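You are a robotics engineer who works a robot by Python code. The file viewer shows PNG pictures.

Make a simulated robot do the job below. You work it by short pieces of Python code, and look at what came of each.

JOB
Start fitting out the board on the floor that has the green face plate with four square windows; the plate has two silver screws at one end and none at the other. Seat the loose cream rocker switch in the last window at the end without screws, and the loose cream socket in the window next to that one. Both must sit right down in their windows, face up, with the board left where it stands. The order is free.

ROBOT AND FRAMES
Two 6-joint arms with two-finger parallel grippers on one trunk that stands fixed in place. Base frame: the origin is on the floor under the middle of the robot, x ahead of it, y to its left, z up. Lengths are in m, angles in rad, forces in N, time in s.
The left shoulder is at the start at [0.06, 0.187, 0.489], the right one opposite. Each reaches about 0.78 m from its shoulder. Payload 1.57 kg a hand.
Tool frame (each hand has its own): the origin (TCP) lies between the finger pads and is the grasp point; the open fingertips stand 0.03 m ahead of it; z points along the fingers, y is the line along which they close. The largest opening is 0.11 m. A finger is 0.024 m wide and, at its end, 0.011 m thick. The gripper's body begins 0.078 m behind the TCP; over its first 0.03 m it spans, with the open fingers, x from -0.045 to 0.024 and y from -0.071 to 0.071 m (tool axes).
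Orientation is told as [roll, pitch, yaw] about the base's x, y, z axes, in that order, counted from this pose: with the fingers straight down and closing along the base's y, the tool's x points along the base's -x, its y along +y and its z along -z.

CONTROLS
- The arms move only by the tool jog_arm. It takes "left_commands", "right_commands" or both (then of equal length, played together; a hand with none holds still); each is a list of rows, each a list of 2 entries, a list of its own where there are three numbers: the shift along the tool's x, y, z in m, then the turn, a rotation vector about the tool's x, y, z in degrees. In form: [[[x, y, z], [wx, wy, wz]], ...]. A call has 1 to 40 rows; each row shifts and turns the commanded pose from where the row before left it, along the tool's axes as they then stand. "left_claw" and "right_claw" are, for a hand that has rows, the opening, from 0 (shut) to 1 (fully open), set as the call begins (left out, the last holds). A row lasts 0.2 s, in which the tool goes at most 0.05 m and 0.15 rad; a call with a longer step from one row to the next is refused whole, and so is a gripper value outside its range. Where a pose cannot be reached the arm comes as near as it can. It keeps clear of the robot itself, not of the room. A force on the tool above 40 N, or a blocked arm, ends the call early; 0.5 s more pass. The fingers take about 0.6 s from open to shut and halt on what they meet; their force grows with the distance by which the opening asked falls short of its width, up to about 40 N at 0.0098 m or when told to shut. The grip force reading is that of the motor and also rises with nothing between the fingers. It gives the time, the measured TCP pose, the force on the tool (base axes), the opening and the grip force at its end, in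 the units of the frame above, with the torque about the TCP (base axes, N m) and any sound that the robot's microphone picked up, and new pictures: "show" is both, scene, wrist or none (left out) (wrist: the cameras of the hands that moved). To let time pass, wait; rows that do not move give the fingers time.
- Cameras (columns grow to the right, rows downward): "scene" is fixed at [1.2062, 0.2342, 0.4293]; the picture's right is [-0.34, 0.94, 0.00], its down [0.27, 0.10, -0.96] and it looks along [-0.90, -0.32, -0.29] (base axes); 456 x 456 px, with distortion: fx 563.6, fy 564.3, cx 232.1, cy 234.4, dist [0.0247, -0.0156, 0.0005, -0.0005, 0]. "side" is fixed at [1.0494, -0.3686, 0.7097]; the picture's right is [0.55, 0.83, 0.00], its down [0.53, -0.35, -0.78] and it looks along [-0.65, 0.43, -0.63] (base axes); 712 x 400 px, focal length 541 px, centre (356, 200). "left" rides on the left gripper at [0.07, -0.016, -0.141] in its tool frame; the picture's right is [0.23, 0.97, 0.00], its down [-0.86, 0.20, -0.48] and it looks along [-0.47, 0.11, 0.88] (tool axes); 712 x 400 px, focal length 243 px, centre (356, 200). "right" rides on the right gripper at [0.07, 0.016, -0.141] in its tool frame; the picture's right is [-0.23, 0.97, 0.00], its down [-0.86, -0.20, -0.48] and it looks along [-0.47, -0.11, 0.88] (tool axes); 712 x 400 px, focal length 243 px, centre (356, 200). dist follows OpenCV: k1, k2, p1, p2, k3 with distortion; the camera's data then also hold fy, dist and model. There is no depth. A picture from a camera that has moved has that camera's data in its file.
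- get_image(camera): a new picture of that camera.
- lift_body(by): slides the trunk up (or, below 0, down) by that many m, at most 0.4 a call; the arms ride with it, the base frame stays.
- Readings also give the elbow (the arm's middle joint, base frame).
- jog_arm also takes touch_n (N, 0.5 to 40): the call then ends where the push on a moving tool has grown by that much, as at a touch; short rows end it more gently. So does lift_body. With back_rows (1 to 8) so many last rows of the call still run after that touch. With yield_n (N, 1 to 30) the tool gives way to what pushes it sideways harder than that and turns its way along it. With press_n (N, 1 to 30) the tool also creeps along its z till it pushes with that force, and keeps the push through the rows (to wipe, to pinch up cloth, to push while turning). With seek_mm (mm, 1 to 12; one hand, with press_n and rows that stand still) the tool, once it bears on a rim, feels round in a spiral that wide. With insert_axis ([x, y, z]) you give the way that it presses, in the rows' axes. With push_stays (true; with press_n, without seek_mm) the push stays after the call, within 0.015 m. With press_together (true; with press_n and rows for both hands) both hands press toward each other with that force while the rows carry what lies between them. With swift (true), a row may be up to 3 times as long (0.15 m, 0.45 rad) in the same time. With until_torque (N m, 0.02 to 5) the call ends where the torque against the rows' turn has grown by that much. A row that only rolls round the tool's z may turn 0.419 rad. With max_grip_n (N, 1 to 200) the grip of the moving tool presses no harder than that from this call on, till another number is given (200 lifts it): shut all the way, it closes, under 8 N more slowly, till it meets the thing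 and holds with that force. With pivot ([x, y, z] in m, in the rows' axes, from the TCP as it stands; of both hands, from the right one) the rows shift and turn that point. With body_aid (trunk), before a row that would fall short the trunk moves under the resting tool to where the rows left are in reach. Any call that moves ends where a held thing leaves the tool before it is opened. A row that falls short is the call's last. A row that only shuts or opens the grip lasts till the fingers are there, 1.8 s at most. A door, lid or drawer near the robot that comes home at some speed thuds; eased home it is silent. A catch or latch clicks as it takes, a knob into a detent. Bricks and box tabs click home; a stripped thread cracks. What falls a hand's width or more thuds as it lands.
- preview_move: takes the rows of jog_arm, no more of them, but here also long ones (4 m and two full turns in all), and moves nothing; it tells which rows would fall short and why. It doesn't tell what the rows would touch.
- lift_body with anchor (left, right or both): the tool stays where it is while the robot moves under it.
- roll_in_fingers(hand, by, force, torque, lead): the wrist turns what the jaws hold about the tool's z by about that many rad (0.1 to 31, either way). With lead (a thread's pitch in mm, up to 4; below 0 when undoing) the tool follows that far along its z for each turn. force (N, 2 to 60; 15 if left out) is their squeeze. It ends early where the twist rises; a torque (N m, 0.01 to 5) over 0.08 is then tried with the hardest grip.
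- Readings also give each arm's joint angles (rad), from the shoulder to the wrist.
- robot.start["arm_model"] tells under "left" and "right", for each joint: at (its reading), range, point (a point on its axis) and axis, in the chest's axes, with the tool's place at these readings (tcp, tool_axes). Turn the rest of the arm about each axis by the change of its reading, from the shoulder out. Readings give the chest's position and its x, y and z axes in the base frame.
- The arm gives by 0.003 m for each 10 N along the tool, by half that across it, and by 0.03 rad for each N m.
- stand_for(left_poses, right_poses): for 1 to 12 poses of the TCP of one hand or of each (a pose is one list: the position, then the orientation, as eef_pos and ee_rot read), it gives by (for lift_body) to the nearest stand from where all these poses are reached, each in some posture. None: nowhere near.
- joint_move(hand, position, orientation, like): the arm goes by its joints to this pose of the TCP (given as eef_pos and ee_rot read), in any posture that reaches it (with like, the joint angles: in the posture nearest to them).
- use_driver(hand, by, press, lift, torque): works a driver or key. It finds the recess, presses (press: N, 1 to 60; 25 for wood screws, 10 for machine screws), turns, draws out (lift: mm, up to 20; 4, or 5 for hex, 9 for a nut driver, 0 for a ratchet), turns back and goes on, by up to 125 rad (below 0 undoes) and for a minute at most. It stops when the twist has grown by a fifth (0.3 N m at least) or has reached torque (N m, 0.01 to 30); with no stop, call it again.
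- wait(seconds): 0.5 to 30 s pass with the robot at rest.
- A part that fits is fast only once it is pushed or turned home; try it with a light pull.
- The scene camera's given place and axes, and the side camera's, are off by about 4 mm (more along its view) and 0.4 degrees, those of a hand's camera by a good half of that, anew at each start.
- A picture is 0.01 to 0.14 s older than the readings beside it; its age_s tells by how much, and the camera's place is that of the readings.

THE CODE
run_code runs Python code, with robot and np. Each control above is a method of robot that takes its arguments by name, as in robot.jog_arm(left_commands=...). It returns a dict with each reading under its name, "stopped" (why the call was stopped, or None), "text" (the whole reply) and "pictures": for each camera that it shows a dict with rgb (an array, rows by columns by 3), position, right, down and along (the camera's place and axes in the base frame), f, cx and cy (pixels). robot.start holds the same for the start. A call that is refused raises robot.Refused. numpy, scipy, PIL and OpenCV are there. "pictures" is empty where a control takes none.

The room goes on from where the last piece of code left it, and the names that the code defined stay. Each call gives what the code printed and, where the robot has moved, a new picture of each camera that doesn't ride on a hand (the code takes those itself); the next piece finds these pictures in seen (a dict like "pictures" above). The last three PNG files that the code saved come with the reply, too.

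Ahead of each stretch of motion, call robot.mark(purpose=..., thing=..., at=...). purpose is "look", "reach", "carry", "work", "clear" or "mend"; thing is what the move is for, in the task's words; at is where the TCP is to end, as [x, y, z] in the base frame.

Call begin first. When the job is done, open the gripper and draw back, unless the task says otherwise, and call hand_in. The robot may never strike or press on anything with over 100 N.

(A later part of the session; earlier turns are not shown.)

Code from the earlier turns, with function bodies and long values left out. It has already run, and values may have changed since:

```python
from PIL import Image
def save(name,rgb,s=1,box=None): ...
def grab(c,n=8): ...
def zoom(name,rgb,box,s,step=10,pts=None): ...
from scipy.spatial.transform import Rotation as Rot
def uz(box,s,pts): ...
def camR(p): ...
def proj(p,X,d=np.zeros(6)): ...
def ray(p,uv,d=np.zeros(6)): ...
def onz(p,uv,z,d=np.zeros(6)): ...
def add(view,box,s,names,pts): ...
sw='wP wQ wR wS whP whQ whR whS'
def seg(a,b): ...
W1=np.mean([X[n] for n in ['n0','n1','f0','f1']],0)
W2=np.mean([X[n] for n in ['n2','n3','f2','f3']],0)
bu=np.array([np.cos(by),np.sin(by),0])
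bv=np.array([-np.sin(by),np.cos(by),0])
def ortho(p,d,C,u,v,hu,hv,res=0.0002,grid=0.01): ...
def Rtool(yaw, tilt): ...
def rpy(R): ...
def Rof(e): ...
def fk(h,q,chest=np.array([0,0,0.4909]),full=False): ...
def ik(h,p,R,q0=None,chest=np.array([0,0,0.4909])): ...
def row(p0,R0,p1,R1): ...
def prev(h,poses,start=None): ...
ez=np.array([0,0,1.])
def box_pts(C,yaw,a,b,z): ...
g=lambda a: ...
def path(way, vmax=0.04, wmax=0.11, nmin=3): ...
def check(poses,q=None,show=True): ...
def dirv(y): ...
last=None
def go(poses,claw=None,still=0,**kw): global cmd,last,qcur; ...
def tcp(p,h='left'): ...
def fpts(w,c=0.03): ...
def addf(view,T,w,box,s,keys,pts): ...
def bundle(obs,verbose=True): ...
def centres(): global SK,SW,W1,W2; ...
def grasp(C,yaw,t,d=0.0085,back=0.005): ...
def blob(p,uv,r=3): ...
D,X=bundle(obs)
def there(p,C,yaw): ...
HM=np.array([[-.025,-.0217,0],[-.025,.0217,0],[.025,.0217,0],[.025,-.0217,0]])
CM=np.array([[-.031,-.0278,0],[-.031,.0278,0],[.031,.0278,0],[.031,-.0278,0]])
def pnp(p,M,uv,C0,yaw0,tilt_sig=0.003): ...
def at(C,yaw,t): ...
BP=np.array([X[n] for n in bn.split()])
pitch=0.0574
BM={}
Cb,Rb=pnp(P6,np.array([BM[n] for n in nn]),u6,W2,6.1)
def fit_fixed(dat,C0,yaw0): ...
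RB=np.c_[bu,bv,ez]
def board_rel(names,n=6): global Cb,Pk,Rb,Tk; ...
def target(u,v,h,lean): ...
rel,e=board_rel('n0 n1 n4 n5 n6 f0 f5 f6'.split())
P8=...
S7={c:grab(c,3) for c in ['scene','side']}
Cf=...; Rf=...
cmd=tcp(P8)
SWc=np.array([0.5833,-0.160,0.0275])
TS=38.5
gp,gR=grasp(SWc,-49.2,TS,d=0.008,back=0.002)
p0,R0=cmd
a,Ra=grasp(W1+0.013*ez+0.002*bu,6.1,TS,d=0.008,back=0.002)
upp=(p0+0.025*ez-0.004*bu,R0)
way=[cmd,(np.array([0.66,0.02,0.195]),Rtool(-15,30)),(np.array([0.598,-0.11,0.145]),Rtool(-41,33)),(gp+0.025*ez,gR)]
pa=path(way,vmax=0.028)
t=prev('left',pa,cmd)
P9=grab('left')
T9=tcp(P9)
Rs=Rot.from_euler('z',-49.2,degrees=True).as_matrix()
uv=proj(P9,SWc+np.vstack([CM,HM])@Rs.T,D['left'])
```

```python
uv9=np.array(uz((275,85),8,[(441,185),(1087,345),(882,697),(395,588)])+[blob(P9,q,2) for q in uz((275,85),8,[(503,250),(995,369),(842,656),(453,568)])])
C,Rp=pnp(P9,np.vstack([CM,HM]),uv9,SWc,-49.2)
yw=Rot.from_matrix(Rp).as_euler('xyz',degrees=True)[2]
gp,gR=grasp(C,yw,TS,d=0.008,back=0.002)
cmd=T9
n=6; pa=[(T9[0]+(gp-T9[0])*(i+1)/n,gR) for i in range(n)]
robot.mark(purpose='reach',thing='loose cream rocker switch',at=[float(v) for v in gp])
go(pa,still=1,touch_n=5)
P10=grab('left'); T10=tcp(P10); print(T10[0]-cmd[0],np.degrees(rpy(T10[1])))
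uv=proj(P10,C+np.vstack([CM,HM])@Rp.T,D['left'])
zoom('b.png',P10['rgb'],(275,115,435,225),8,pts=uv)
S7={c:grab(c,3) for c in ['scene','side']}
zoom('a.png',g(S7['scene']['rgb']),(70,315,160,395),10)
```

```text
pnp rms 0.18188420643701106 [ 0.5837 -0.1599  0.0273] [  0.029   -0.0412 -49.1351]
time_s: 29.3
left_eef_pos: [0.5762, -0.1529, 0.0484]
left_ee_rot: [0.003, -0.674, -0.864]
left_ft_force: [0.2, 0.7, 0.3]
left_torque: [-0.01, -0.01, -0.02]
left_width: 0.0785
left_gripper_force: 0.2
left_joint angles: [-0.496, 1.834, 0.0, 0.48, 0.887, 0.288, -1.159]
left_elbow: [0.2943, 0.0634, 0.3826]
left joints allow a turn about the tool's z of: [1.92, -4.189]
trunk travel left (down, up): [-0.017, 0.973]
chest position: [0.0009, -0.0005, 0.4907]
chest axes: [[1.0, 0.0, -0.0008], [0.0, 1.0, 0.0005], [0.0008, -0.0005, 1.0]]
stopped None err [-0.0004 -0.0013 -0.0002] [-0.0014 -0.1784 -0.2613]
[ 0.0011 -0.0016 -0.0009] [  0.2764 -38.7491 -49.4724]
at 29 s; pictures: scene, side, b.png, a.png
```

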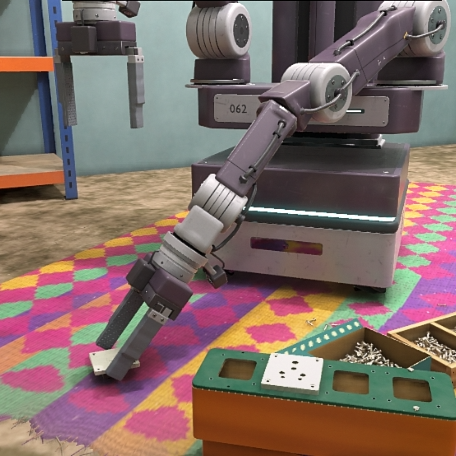

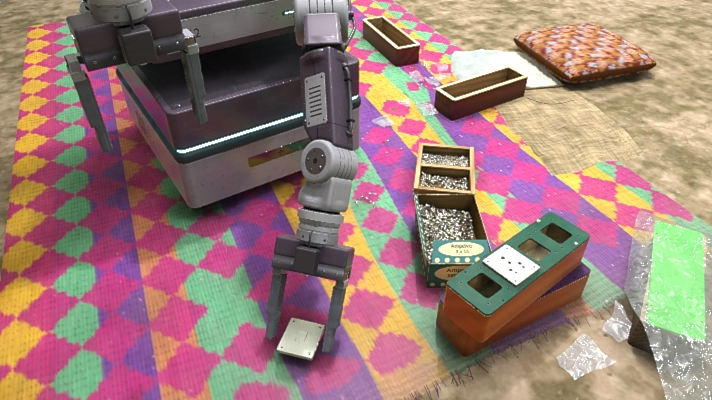

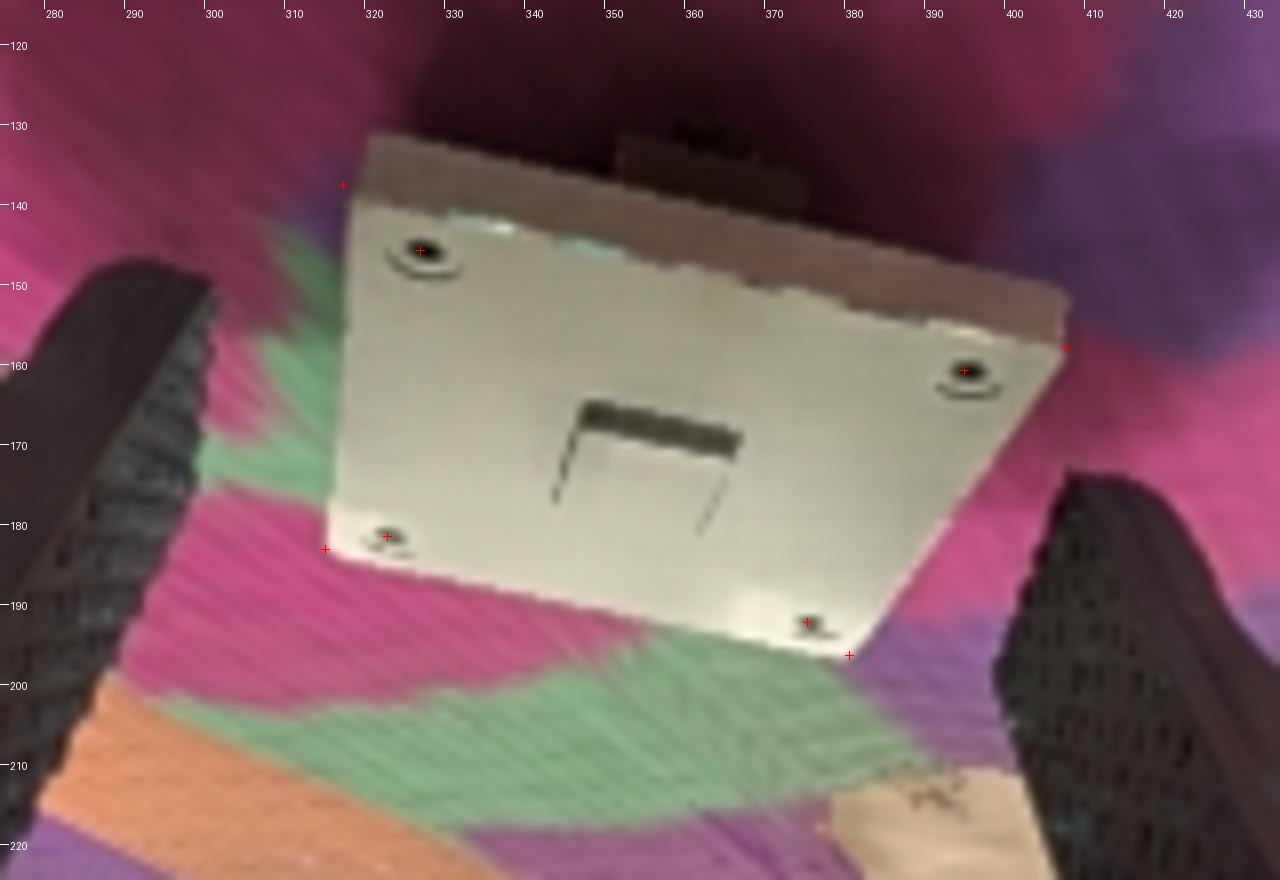

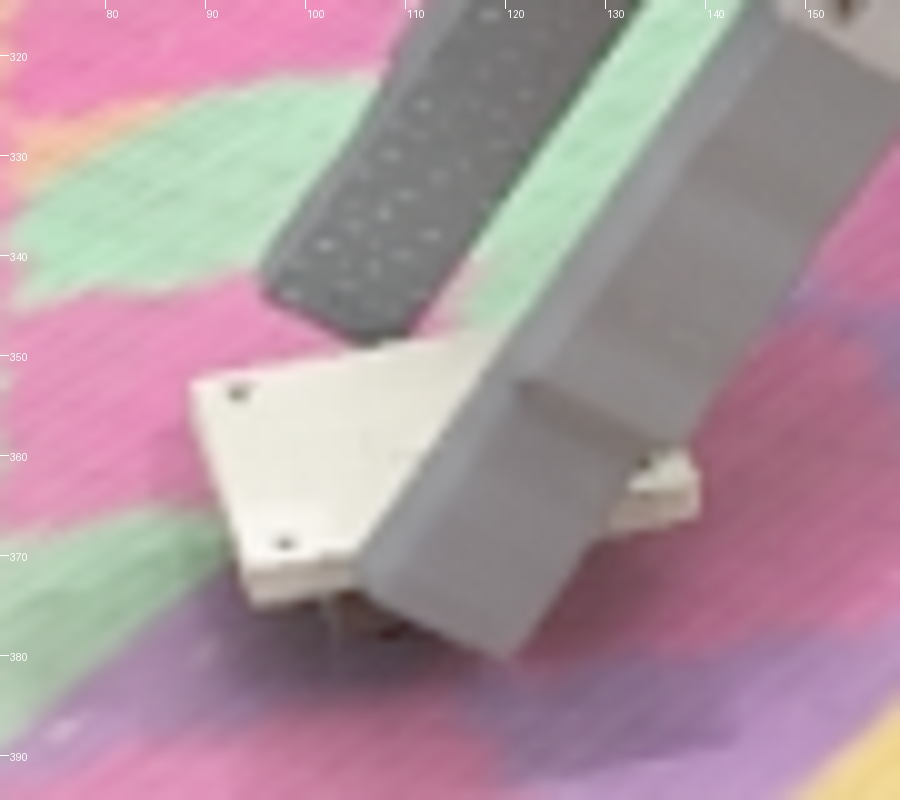

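```python
go([],claw=0,still=6,max_grip_n=30)
P11=grab('left'); T11=tcp(P11)
uv11=np.array([blob(P11,q,2) for q in uz((275,115),8,[(423,250),(967,370),(807,623),(388,536)])])
C,Rp=pnp(P11,HM,uv11,C,-49.2)
cT=T11[1].T@(C-T11[0]); RT=T11[1].T@Rp; print(cT, Rp.T@(T11[0]+T11[1]@[0.0112,0,0.0285]-C))
zoom('b.png',P11['rgb'],(275,115,435,225),8,pts=uv11)
cmd=T11
hov=target(0,-pitch,0.045,0)
way=[cmd,(cmd[0]+[0.002,0.003,0.035],Rtool(-48,38)),(np.array([0.615,-0.10,0.15]),Rtool(-33,35)),(np.array([0.675,0.0,0.203]),Rtool(-6,36)),hov]
pa=path(way,vmax=0.022,wmax=0.09)
check(pa);print(len(pa),prev('left',pa,cmd))
```

```text
time_s: 31.4
left_eef_pos: [0.5767, -0.1539, 0.0493]
left_ee_rot: [0.003, -0.67, -0.861]
left_ft_force: [0.3, 0.8, 1.0]
left_mean force: [0.27, 0.08, 0.54]
left_torque: [-0.01, -0.05, 0.01]
left_width: 0.0543
left_gripper_force: 27.7
left_joint angles: [-0.496, 1.836, 0.0, 0.469, 0.86, 0.295, -1.131]
left_elbow: [0.2951, 0.0604, 0.3866]
left joints allow a turn about the tool's z of: [1.92, -4.189]
trunk travel left (down, up): [-0.017, 0.973]
chest position: [0.0008, -0.0005, 0.4907]
chest axes: [[1.0, 0.0, -0.0007], [0.0, 1.0, 0.0004], [0.0007, -0.0004, 1.0]]
stopped None err [ 0.0001 -0.0023  0.0007] [ 0.1726 -0.0289 -0.0897]
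pnp rms 0.09590677840453264 [ 0.5831 -0.1599  0.0278] [  0.0634  -0.0067 -49.5211]
[ 0.0062 -0.0001  0.0217] [ 0.0003  0.0001 -0.0084]
[ 0.578 -0.153  0.056] [-0.5   1.78  0.56  0.95  0.28 -1.22] dq 0.09 0.0
[ 0.578 -0.152  0.07 ] [-0.49  1.7   0.68  1.06  0.25 -1.33] dq 0.12 0.0
[ 0.581 -0.149  0.09 ] [-0.49  1.6   0.81  1.12  0.22 -1.38] dq 0.13 0.0
[ 0.587 -0.14   0.108] [-0.49  1.53  0.88  1.04  0.2  -1.26] dq 0.12 0.0
[ 0.595 -0.128  0.123] [-0.48  1.48  0.92  0.85  0.19 -1.04] dq 0.22 0.0
[ 0.605 -0.115  0.137] [-0.46  1.44  0.95  0.63  0.18 -0.77] dq 0.26 0.0
[ 0.614 -0.101  0.149] [-0.45  1.4   0.97  0.42  0.18 -0.53] dq 0.25 0.0
[ 0.624 -0.087  0.161] [-0.44  1.37  0.99  0.23  0.18 -0.29] dq 0.24 0.0
[ 0.633 -0.072  0.172] [-0.42  1.34  1.    0.03  0.19 -0.04] dq 0.25 0.0
[ 0.643 -0.056  0.183] [-0.41  1.32  1.   -0.15  0.21  0.19] dq 0.23 0.0
[ 0.653 -0.04   0.192] [-0.39  1.31  0.99 -0.28  0.24  0.37] dq 0.18 0.0
[ 0.663 -0.023  0.199] [-0.38  1.3   0.96 -0.38  0.28  0.51] dq 0.14 0.0
[ 0.672 -0.005  0.203] [-0.36  1.31  0.93 -0.45  0.32  0.62] dq 0.1 0.0
[0.682 0.014 0.203] [-0.33  1.34  0.88 -0.49  0.35  0.69] dq 0.08 0.0
[0.691 0.033 0.201] [-0.31  1.36  0.84 -0.53  0.37  0.76] dq 0.07 0.0
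[0.699 0.052 0.198] [-0.29  1.39  0.79 -0.57  0.39  0.82] dq 0.06 0.0
[0.704 0.064 0.195] [-0.27  1.42  0.75 -0.59  0.4   0.85] dq 0.04 0.0
[0.707 0.07  0.193] [-0.26  1.43  0.73 -0.6   0.41  0.86] dq 0.02 0.0
18 every row is in reach
at 31 s; pictures: scene, side, b.png
```

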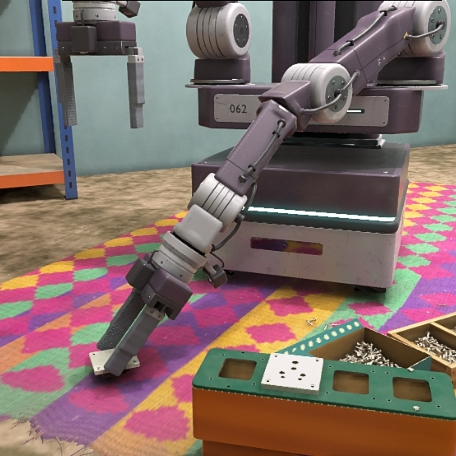

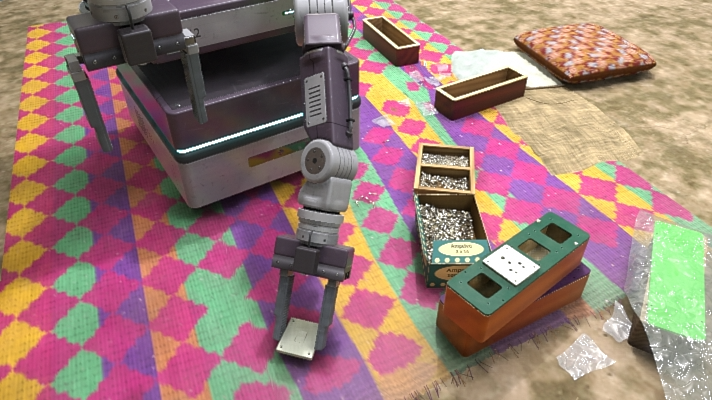

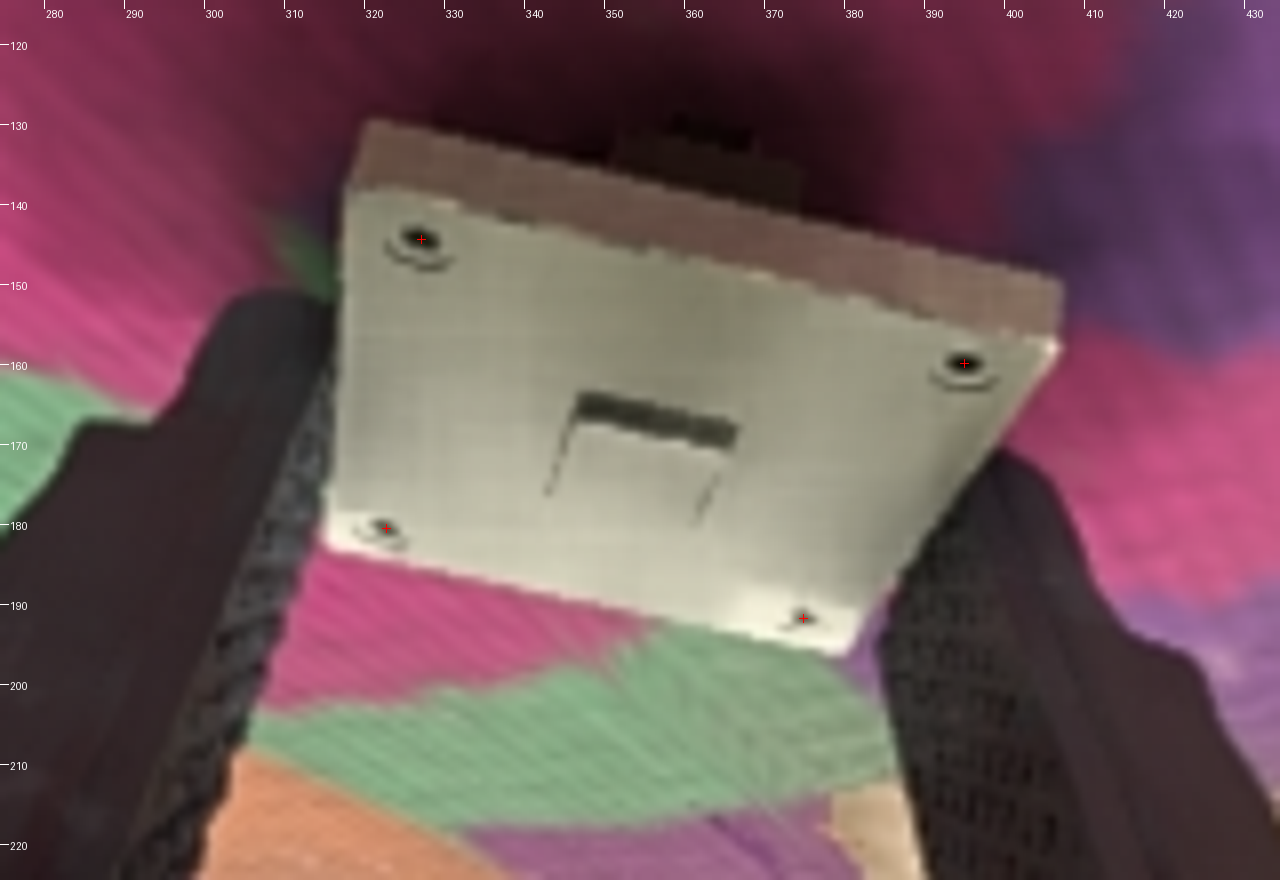

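```python
hov=target(-0.001,-pitch-0.0005,0.039,0)
way=[cmd,(cmd[0]+[0.002,0.003,0.035],Rtool(-48,37.5)),(np.array([0.617,-0.10,0.15]),Rtool(-33,34)),(np.array([0.675,0.0,0.203]),Rtool(-6,36)),hov]
pa=path(way,vmax=0.022,wmax=0.09)
t=prev('left',pa,cmd); print(t); assert t.startswith('every')
robot.mark(purpose='carry',thing='loose cream rocker switch',at=[float(v) for v in target(0,-pitch,0.014,0)[0]])
go(pa,still=2)
P12=grab('left'); T12=tcp(P12)
S7={c:grab(c,3) for c in ['scene','side']}
zoom('b.png',g(P12['rgb']),(270,80,550,240),5,pts=np.vstack([proj(P12,Cb+np.array(list(BM.values()))@Rb.T,D['left']),uv11]))
zoom('a.png',g(S7['scene']['rgb']),(180,300,340,405),8,pts=proj(S7['scene'],BP,D['scene']))
zoom('c.png',g(S7['side']['rgb']),(435,220,555,325),9,pts=proj(S7['side'],BP,D['side']))
```

```text
every row is in reach
time_s: 35.5
left_eef_pos: [0.7077, 0.07, 0.1858]
left_ee_rot: [0.002, -0.672, 0.109]
left_ft_force: [-0.1, 0.5, -0.3]
left_mean force: [0.02, 0.5, -0.13]
left_torque: [0.03, -0.01, 0.03]
left_width: 0.0543
left_gripper_force: 27.7
left_joint angles: [-0.264, 1.459, 0.0, 0.707, -0.611, 0.405, 0.867]
left_elbow: [0.339, 0.1142, 0.4903]
left joints allow a turn about the tool's z of: [3.84, -2.094]
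trunk travel left (down, up): [-0.017, 0.973]
chest position: [0.001, -0.0004, 0.4907]
chest axes: [[1.0, 0.0, -0.001], [0.0, 1.0, 0.0003], [0.001, -0.0003, 1.0]]
stopped None err [ 0.0016  0.0001 -0.0011] [ 0.0729 -0.0601  0.1436]
at 36 s; pictures: scene, side, b.png, a.png, c.png
```

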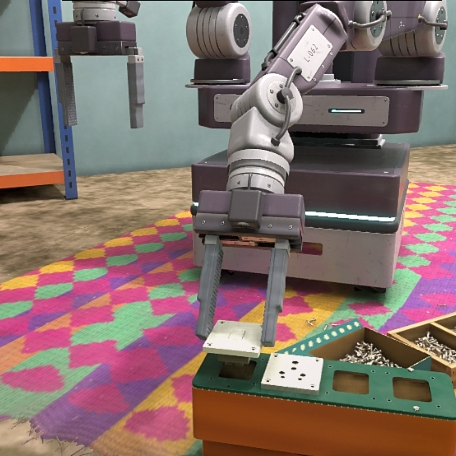

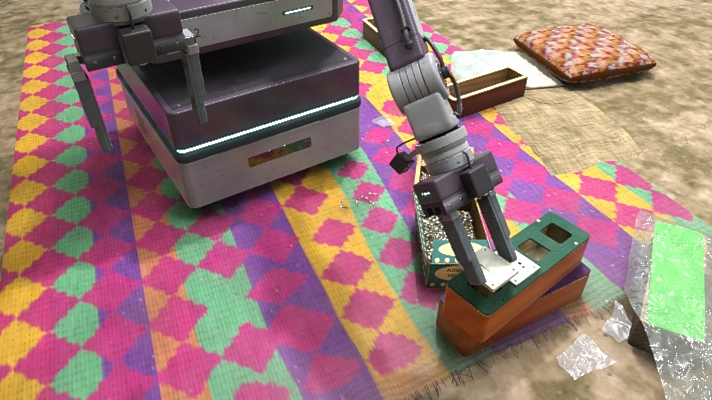

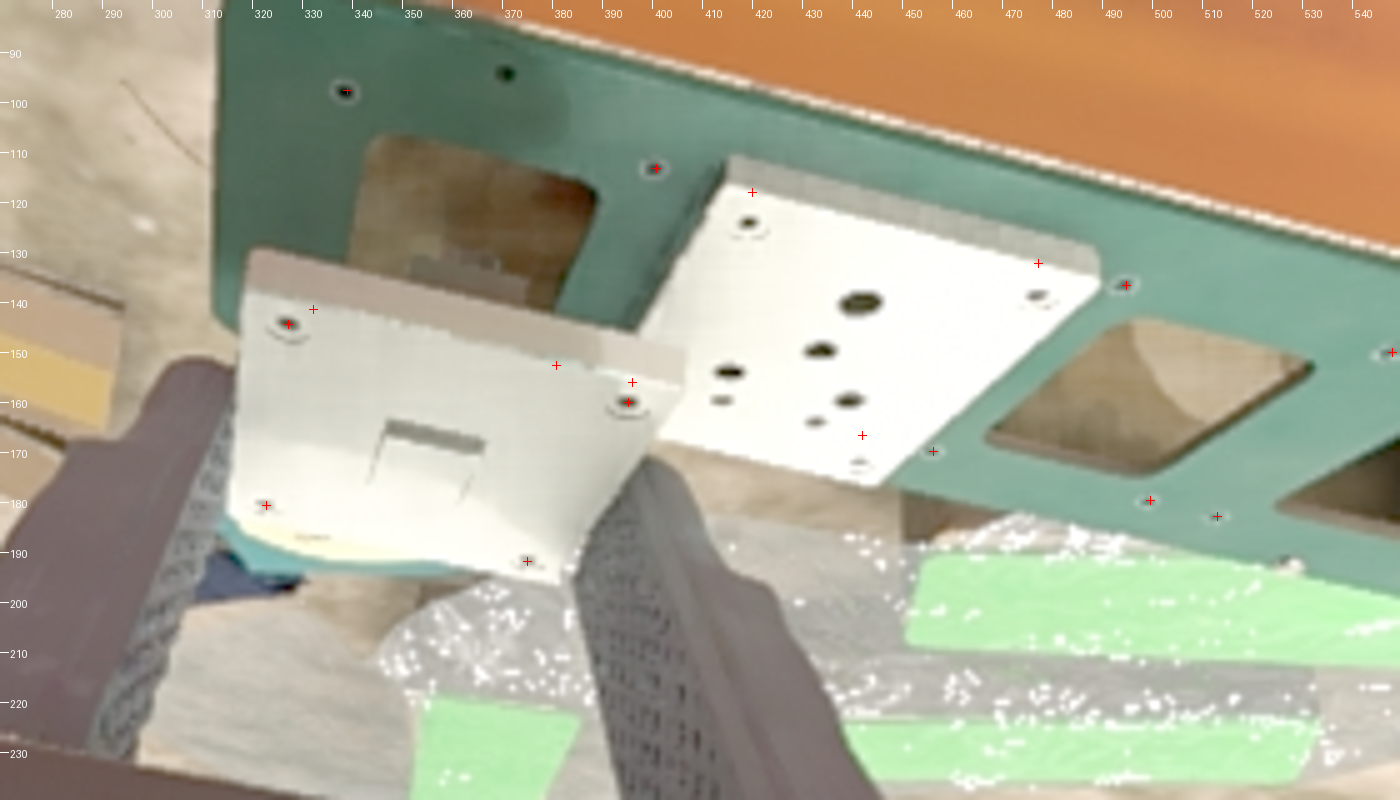

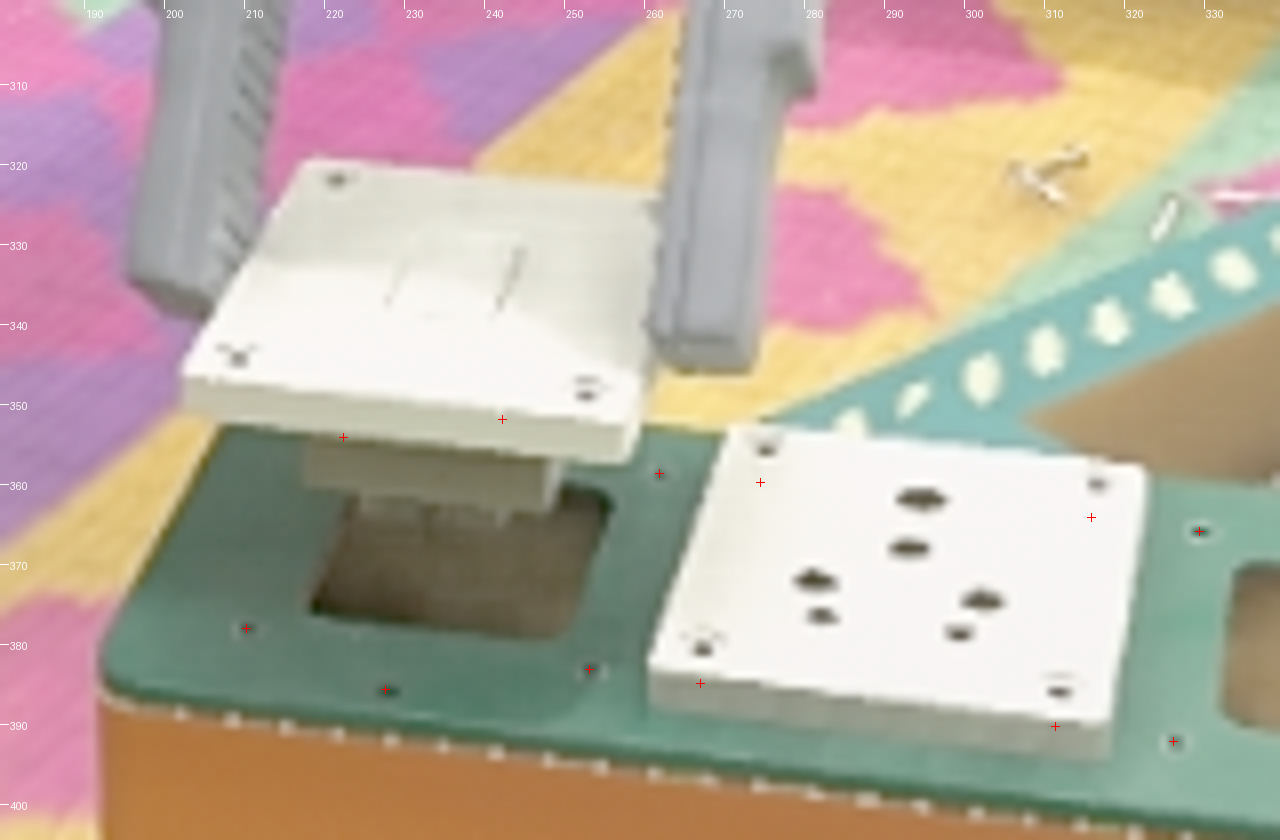

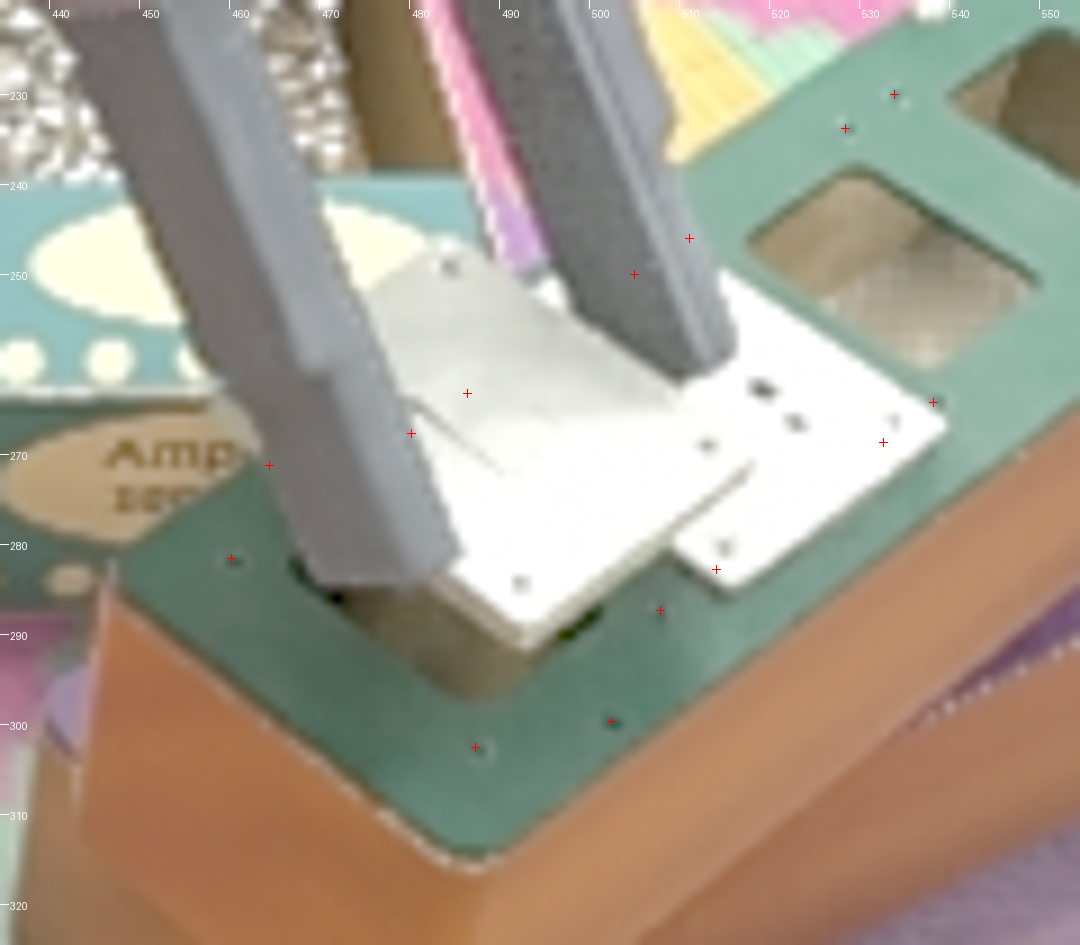

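```python
NB='n0 n1 n4 n5 f4 f5 f6'.split()
rel,e=board_rel(NB); print('hand',rel+[0,pitch,0])
Cf,Rf=fit_fixed([('scene',np.vstack([HM[[0,2,3]],CM[[0,2,3]]]),uz((180,300),8,[(336,179),(585,394),(238,357),(301,157),(633,429),(181,373)])),('side',np.vstack([HM[1:],CM[[1,3]]]),uz((435,220),9,[(451,266),(708,445),(520,583),(443,233),(528,631)]))],W1+0.04*ez,6)
print('fixed',RB.T@(Cf-W1),Rot.from_matrix(RB.T@Rf).as_euler('xyz',degrees=True))
ps=dict(S7['scene']);ps['rgb']=g(ps['rgb'])
Image.fromarray(ortho(ps,D['scene'],Cf+Rf@[0.018,0,-0.015],-Rf[:,2],Rf[:,1],0.02,0.035,res=0.00007,grid=0.005)).save('b.png')
```

```text
pnp rms 0.1502759181364278 [0.7098 0.128  0.127 ] [-0.0804 -0.0515  5.9511]
shift (np.float32(0.7523269), np.float64(-1.0), np.float64(0.5)) part in board [ 0.0007 -0.0578  0.0379] [ 0.0512 -0.0093  0.0906] body foot [ 0.0007 -0.0578  0.0124]
hand [ 0.0007 -0.0004  0.0379]
rms 0.27123938647992885
fixed [ 0.0008 -0.0004  0.0383] [-0.5032  0.1991  0.3129]
at 36 s; pictures: b.png
```

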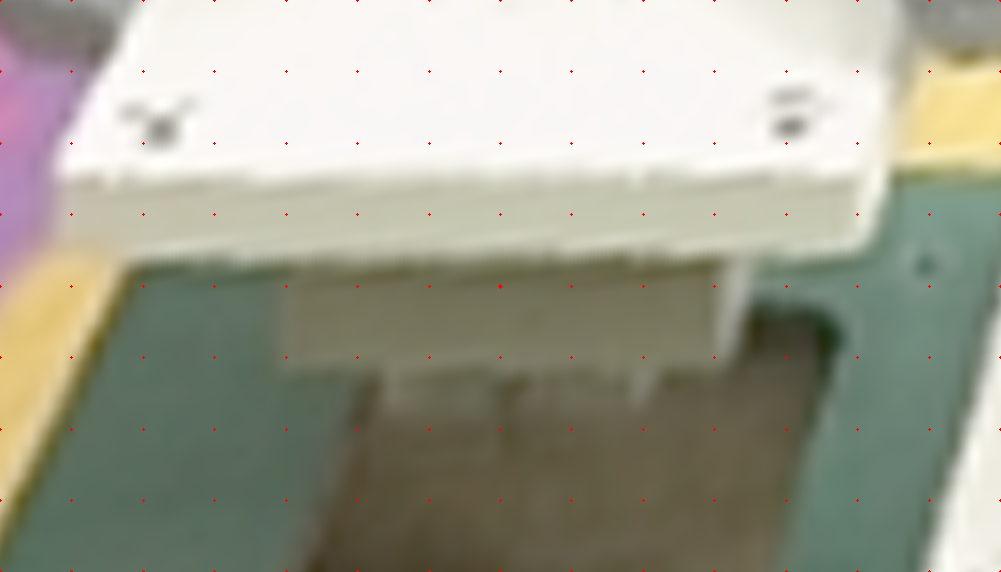

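```python
cmd=Tk
go([target(0,-pitch-0.0002,h,0) for h in [0.035,0.031,0.0275,0.0255]],touch_n=4)
rel,e=board_rel(NB); print('hand',rel+[0,pitch,0])
if not last['stopped'] and np.abs((rel+[0,pitch,0])[:2]).max()<0.002:
    cmd=Tk
    go([target(0,-pitch-0.0002,h,0) for h in [0.024,0.022,0.020,0.018,0.0165,0.0155,0.0147]],still=1,touch_n=3)
    rel,e=board_rel('n1 n4 n5 f5 f6'.split()); print('hand',rel+[0,pitch,0])
S7={c:grab(c,3) for c in ['scene','side']}
zoom('b.png',g(Pk['rgb']),(270,80,570,240),5,pts=np.vstack([proj(Pk,Cb+np.array(list(BM.values()))@Rb.T,D['left']),uv11]))
zoom('a.png',g(S7['scene']['rgb']),(180,300,340,405),8)
zoom('c.png',g(S7['side']['rgb']),(435,220,555,325),9)
```

```text
time_s: 36.7
left_eef_pos: [0.7052, 0.0707, 0.1738]
left_ee_rot: [0.001, -0.668, 0.105]
left_ft_force: [0.6, 1.1, -0.2]
left_torque: [-0.01, 0.03, 0.05]
left_width: 0.0543
left_gripper_force: 28.0
left_joint angles: [-0.264, 1.489, 0.0, 0.689, -0.63, 0.394, 0.888]
left_elbow: [0.3375, 0.112, 0.4796]
left joints allow a turn about the tool's z of: [3.84, -2.094]
trunk travel left (down, up): [-0.017, 0.973]
chest position: [0.001, -0.0004, 0.4907]
chest axes: [[1.0, 0.0, -0.001], [0.0, 1.0, 0.0003], [0.001, -0.0003, 1.0]]
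stopped None err [-0.002   0.0008  0.0003] [ 0.0089  0.3052 -0.084 ]
pnp rms 0.15527069395175647 [0.7104 0.1281 0.1262] [-0.0018  0.0616  6.1254]
shift (np.float32(0.8184681), np.float64(-0.5), np.float64(-0.5)) part in board [-0.0016 -0.0579  0.026 ] [ 0.084  -0.0341 -0.1111] body foot [-0.0016 -0.0578  0.0005]
hand [-0.0016 -0.0005  0.026 ]
time_s: 38.5
left_eef_pos: [0.7069, 0.0724, 0.1629]
left_ee_rot: [0.0, -0.672, 0.107]
left_ft_force: [0.4, -0.6, -0.6]
left_torque: [0.03, -0.01, -0.03]
left_width: 0.0543
left_gripper_force: 27.7
left_joint angles: [-0.26, 1.534, 0.0, 0.637, -0.616, 0.4, 0.869]
left_elbow: [0.3393, 0.1136, 0.4674]
left joints allow a turn about the tool's z of: [3.84, -2.094]
trunk travel left (down, up): [-0.017, 0.973]
chest position: [0.001, -0.0004, 0.4907]
chest axes: [[1.0, 0.0, -0.0009], [0.0, 1.0, 0.0003], [0.0009, -0.0003, 1.0]]
stopped None err [-0.0011  0.0025  0.0011] [-0.078  -0.0482 -0.1793]
pnp rms 0.15753868242740804 [0.7105 0.1286 0.1267] [-0.1147  0.0292  6.4458]
shift (np.float32(0.59999996), np.float64(1.0), np.float64(0.5)) part in board [-0.0014 -0.0561  0.0152] [ 0.1179 -0.0069 -0.4212] body foot [-0.0014 -0.0561 -0.0103]
hand [-0.0014  0.0013  0.0152]
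at 39 s; pictures: scene, side, b.png, a.png, c.png
```

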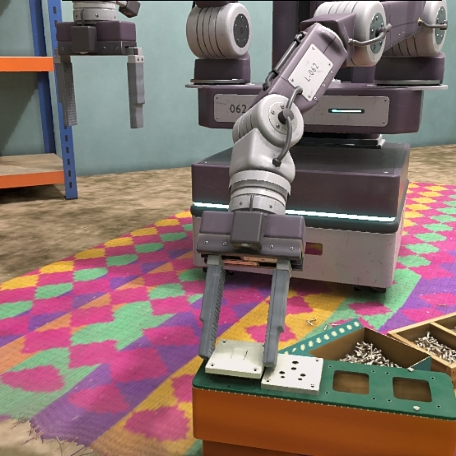

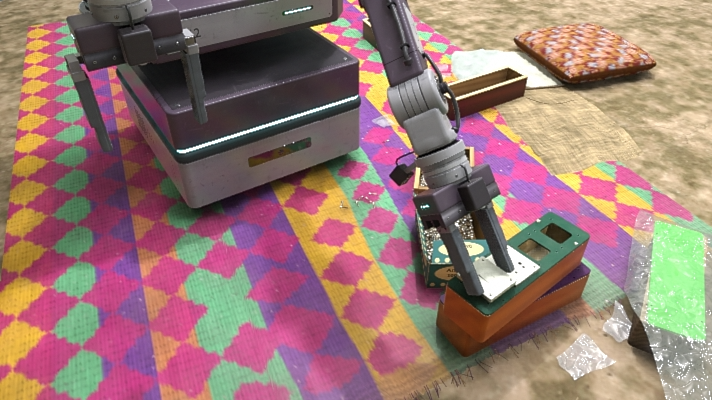

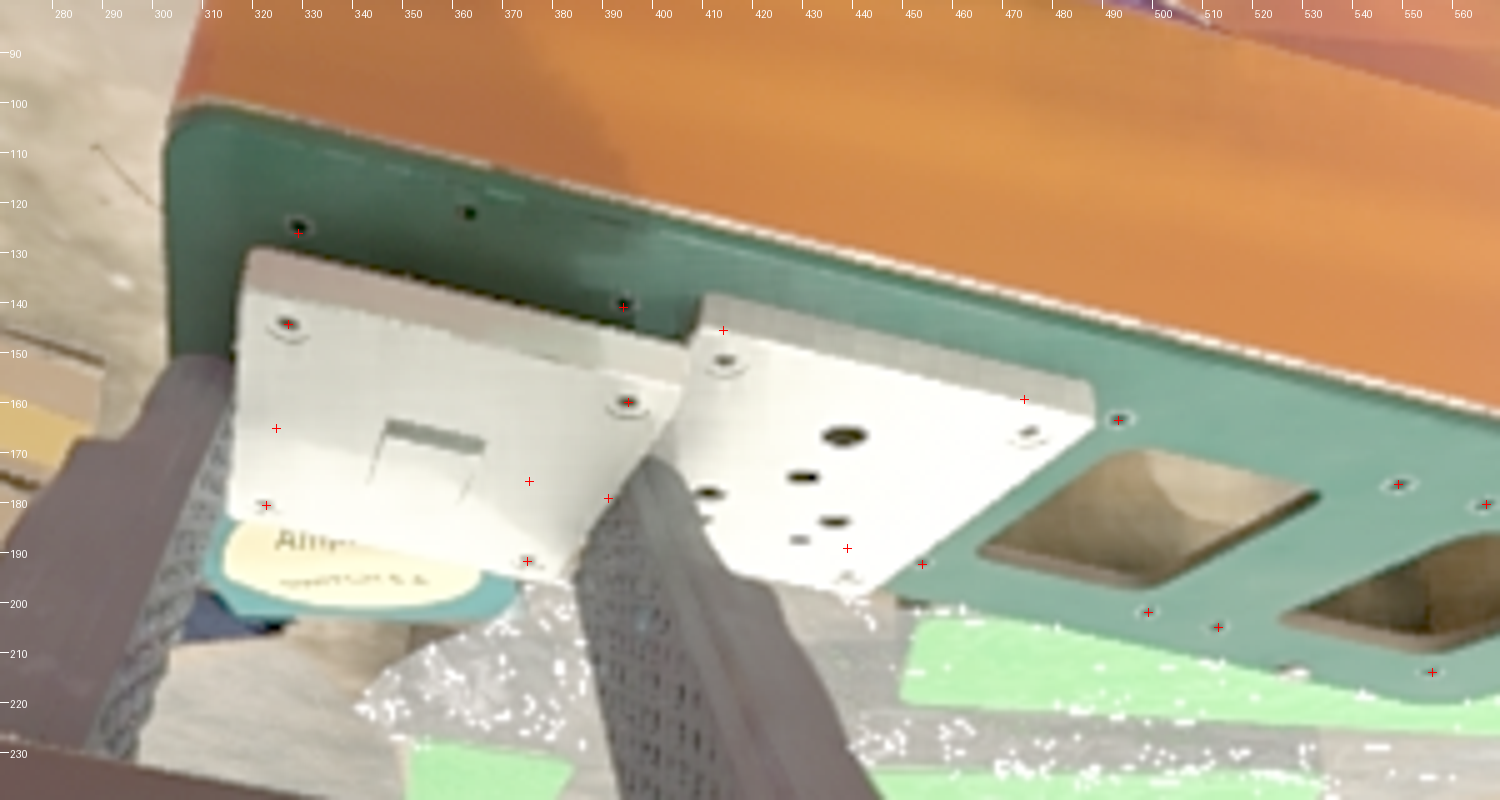

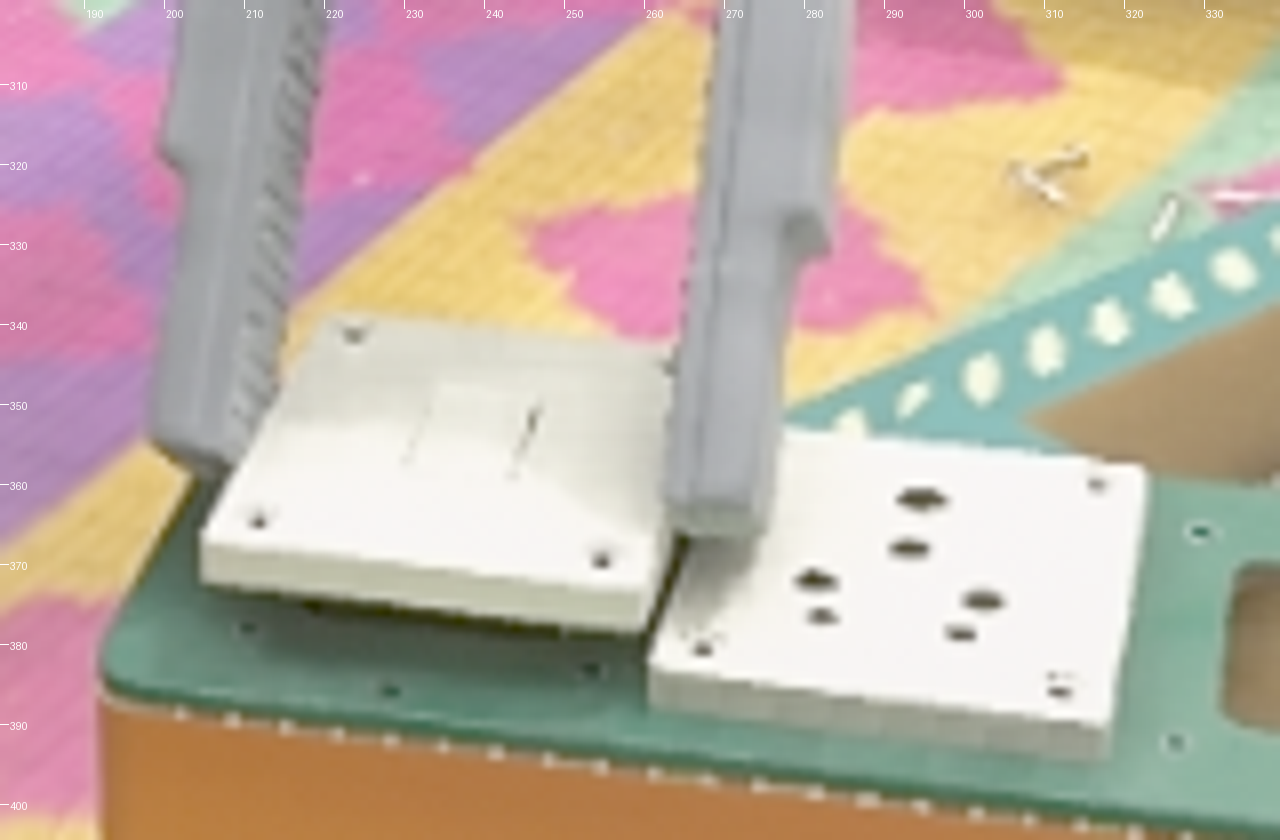

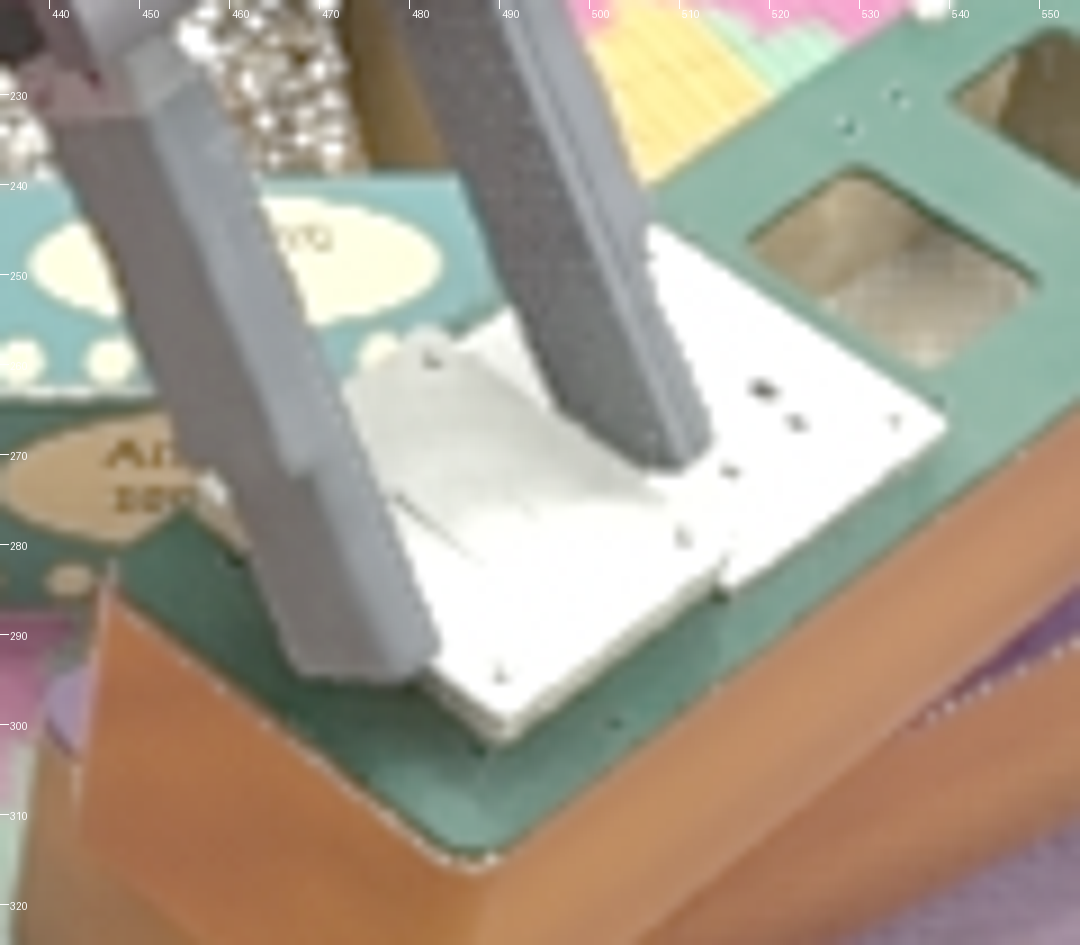

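```python
rel,e=board_rel(NB); print('hand',rel+[0,pitch,0])
cmd=Tk
tg=(Tk[0]+Rb@[-rel[0],-pitch-0.0002-rel[1],-0.0003],Tk[1])
go([tg],still=1,touch_n=3)
rel,e=board_rel(NB); d=rel+[0,pitch,0]; print('hand',d)
if d[1]<0.0009 and d[2]<0.018:
    robot.mark(purpose='clear',thing='loose cream rocker switch',at=[float(v) for v in Tk[0]])
    go([],claw=0.064,still=3)
P13=grab('left')
S7={c:grab(c,3) for c in ['scene','side']}
zoom('b.png',g(P13['rgb']),(270,80,570,240),5)
pp=np.vstack([box_pts(W1,6.1,0.062,0.0556,z) for z in (0,0.005)])
zoom('a.png',g(S7['scene']['rgb']),(180,300,340,405),8,pts=proj(S7['scene'],pp,D['scene']))
zoom('c.png',g(S7['side']['rgb']),(435,220,555,325),9,pts=proj(S7['side'],pp,D['side']))
```

```text
pnp rms 0.2159332262413344 [0.7103 0.1285 0.1267] [-0.0238  0.0474  6.3656]
shift (np.float32(0.84), np.float64(0.0), np.float64(0.0)) part in board [-0.0012 -0.0561  0.0154] [ 0.027  -0.0258 -0.3409] body foot [-0.0011 -0.0561 -0.0101]
hand [-0.0012  0.0013  0.0154]
time_s: 39.5
left_eef_pos: [0.708, 0.0714, 0.1625]
left_ee_rot: [0.002, -0.67, 0.107]
left_ft_force: [-0.6, -0.1, -0.3]
left_torque: [-0.01, -0.01, 0.0]
left_width: 0.0543
left_gripper_force: 27.8
left_joint angles: [-0.262, 1.548, 0.0, 0.606, -0.592, 0.415, 0.845]
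left_elbow: [0.3408, 0.1135, 0.4611]
left joints allow a turn about the tool's z of: [3.84, -2.094]
trunk travel left (down, up): [-0.017, 0.973]
chest position: [0.001, -0.0004, 0.4907]
chest axes: [[1.0, 0.0, -0.001], [0.0, 1.0, 0.0003], [0.001, -0.0003, 1.0]]
stopped in row 2 (left hand): the force on the tool changed by as much as was asked; the commanded pose now lies on the row's line, as far along as the tool got
stopped stopped in row 2 (left hand): the force on the tool changed by as much as was asked; the commanded pose now lies on the row's line, as far along as the tool got err [-0.0001  0.001  -0.0002] [-0.01    0.1148 -0.0072]
pnp rms 0.40355741738416306 [0.7111 0.1284 0.1275] [0.0074 0.0172 6.2286]
shift (np.float32(0.7617311), np.float64(-1.5), np.float64(1.0)) part in board [ 0.0001 -0.0572  0.0152] [ 0.0226 -0.0999 -0.3476] body foot [ 0.0001 -0.0572 -0.0103]
hand [0.0001 0.0002 0.0152]
time_s: 40.7
left_eef_pos: [0.7081, 0.0713, 0.1624]
left_ee_rot: [0.004, -0.67, 0.105]
left_ft_force: [0.5, 0.5, 1.7]
left_mean force: [-0.12, -0.07, 1.12]
left_torque: [0.06, -0.02, 0.01]
left_width: 0.0643
left_gripper_force: 0.1
left_joint angles: [-0.262, 1.552, 0.0, 0.599, -0.588, 0.419, 0.841]
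left_elbow: [0.3379, 0.112, 0.4637]
left joints allow a turn about the tool's z of: [3.84, -2.094]
trunk travel left (down, up): [-0.017, 0.973]
chest position: [0.0009, -0.0005, 0.4907]
chest axes: [[1.0, 0.0, -0.0008], [0.0, 1.0, 0.0003], [0.0008, -0.0003, 1.0]]
stopped None err [ 0.0001 -0.0001 -0.0001] [ 0.0893  0.0095 -0.0434]
at 41 s; pictures: scene, side, b.png, a.png, c.png
```

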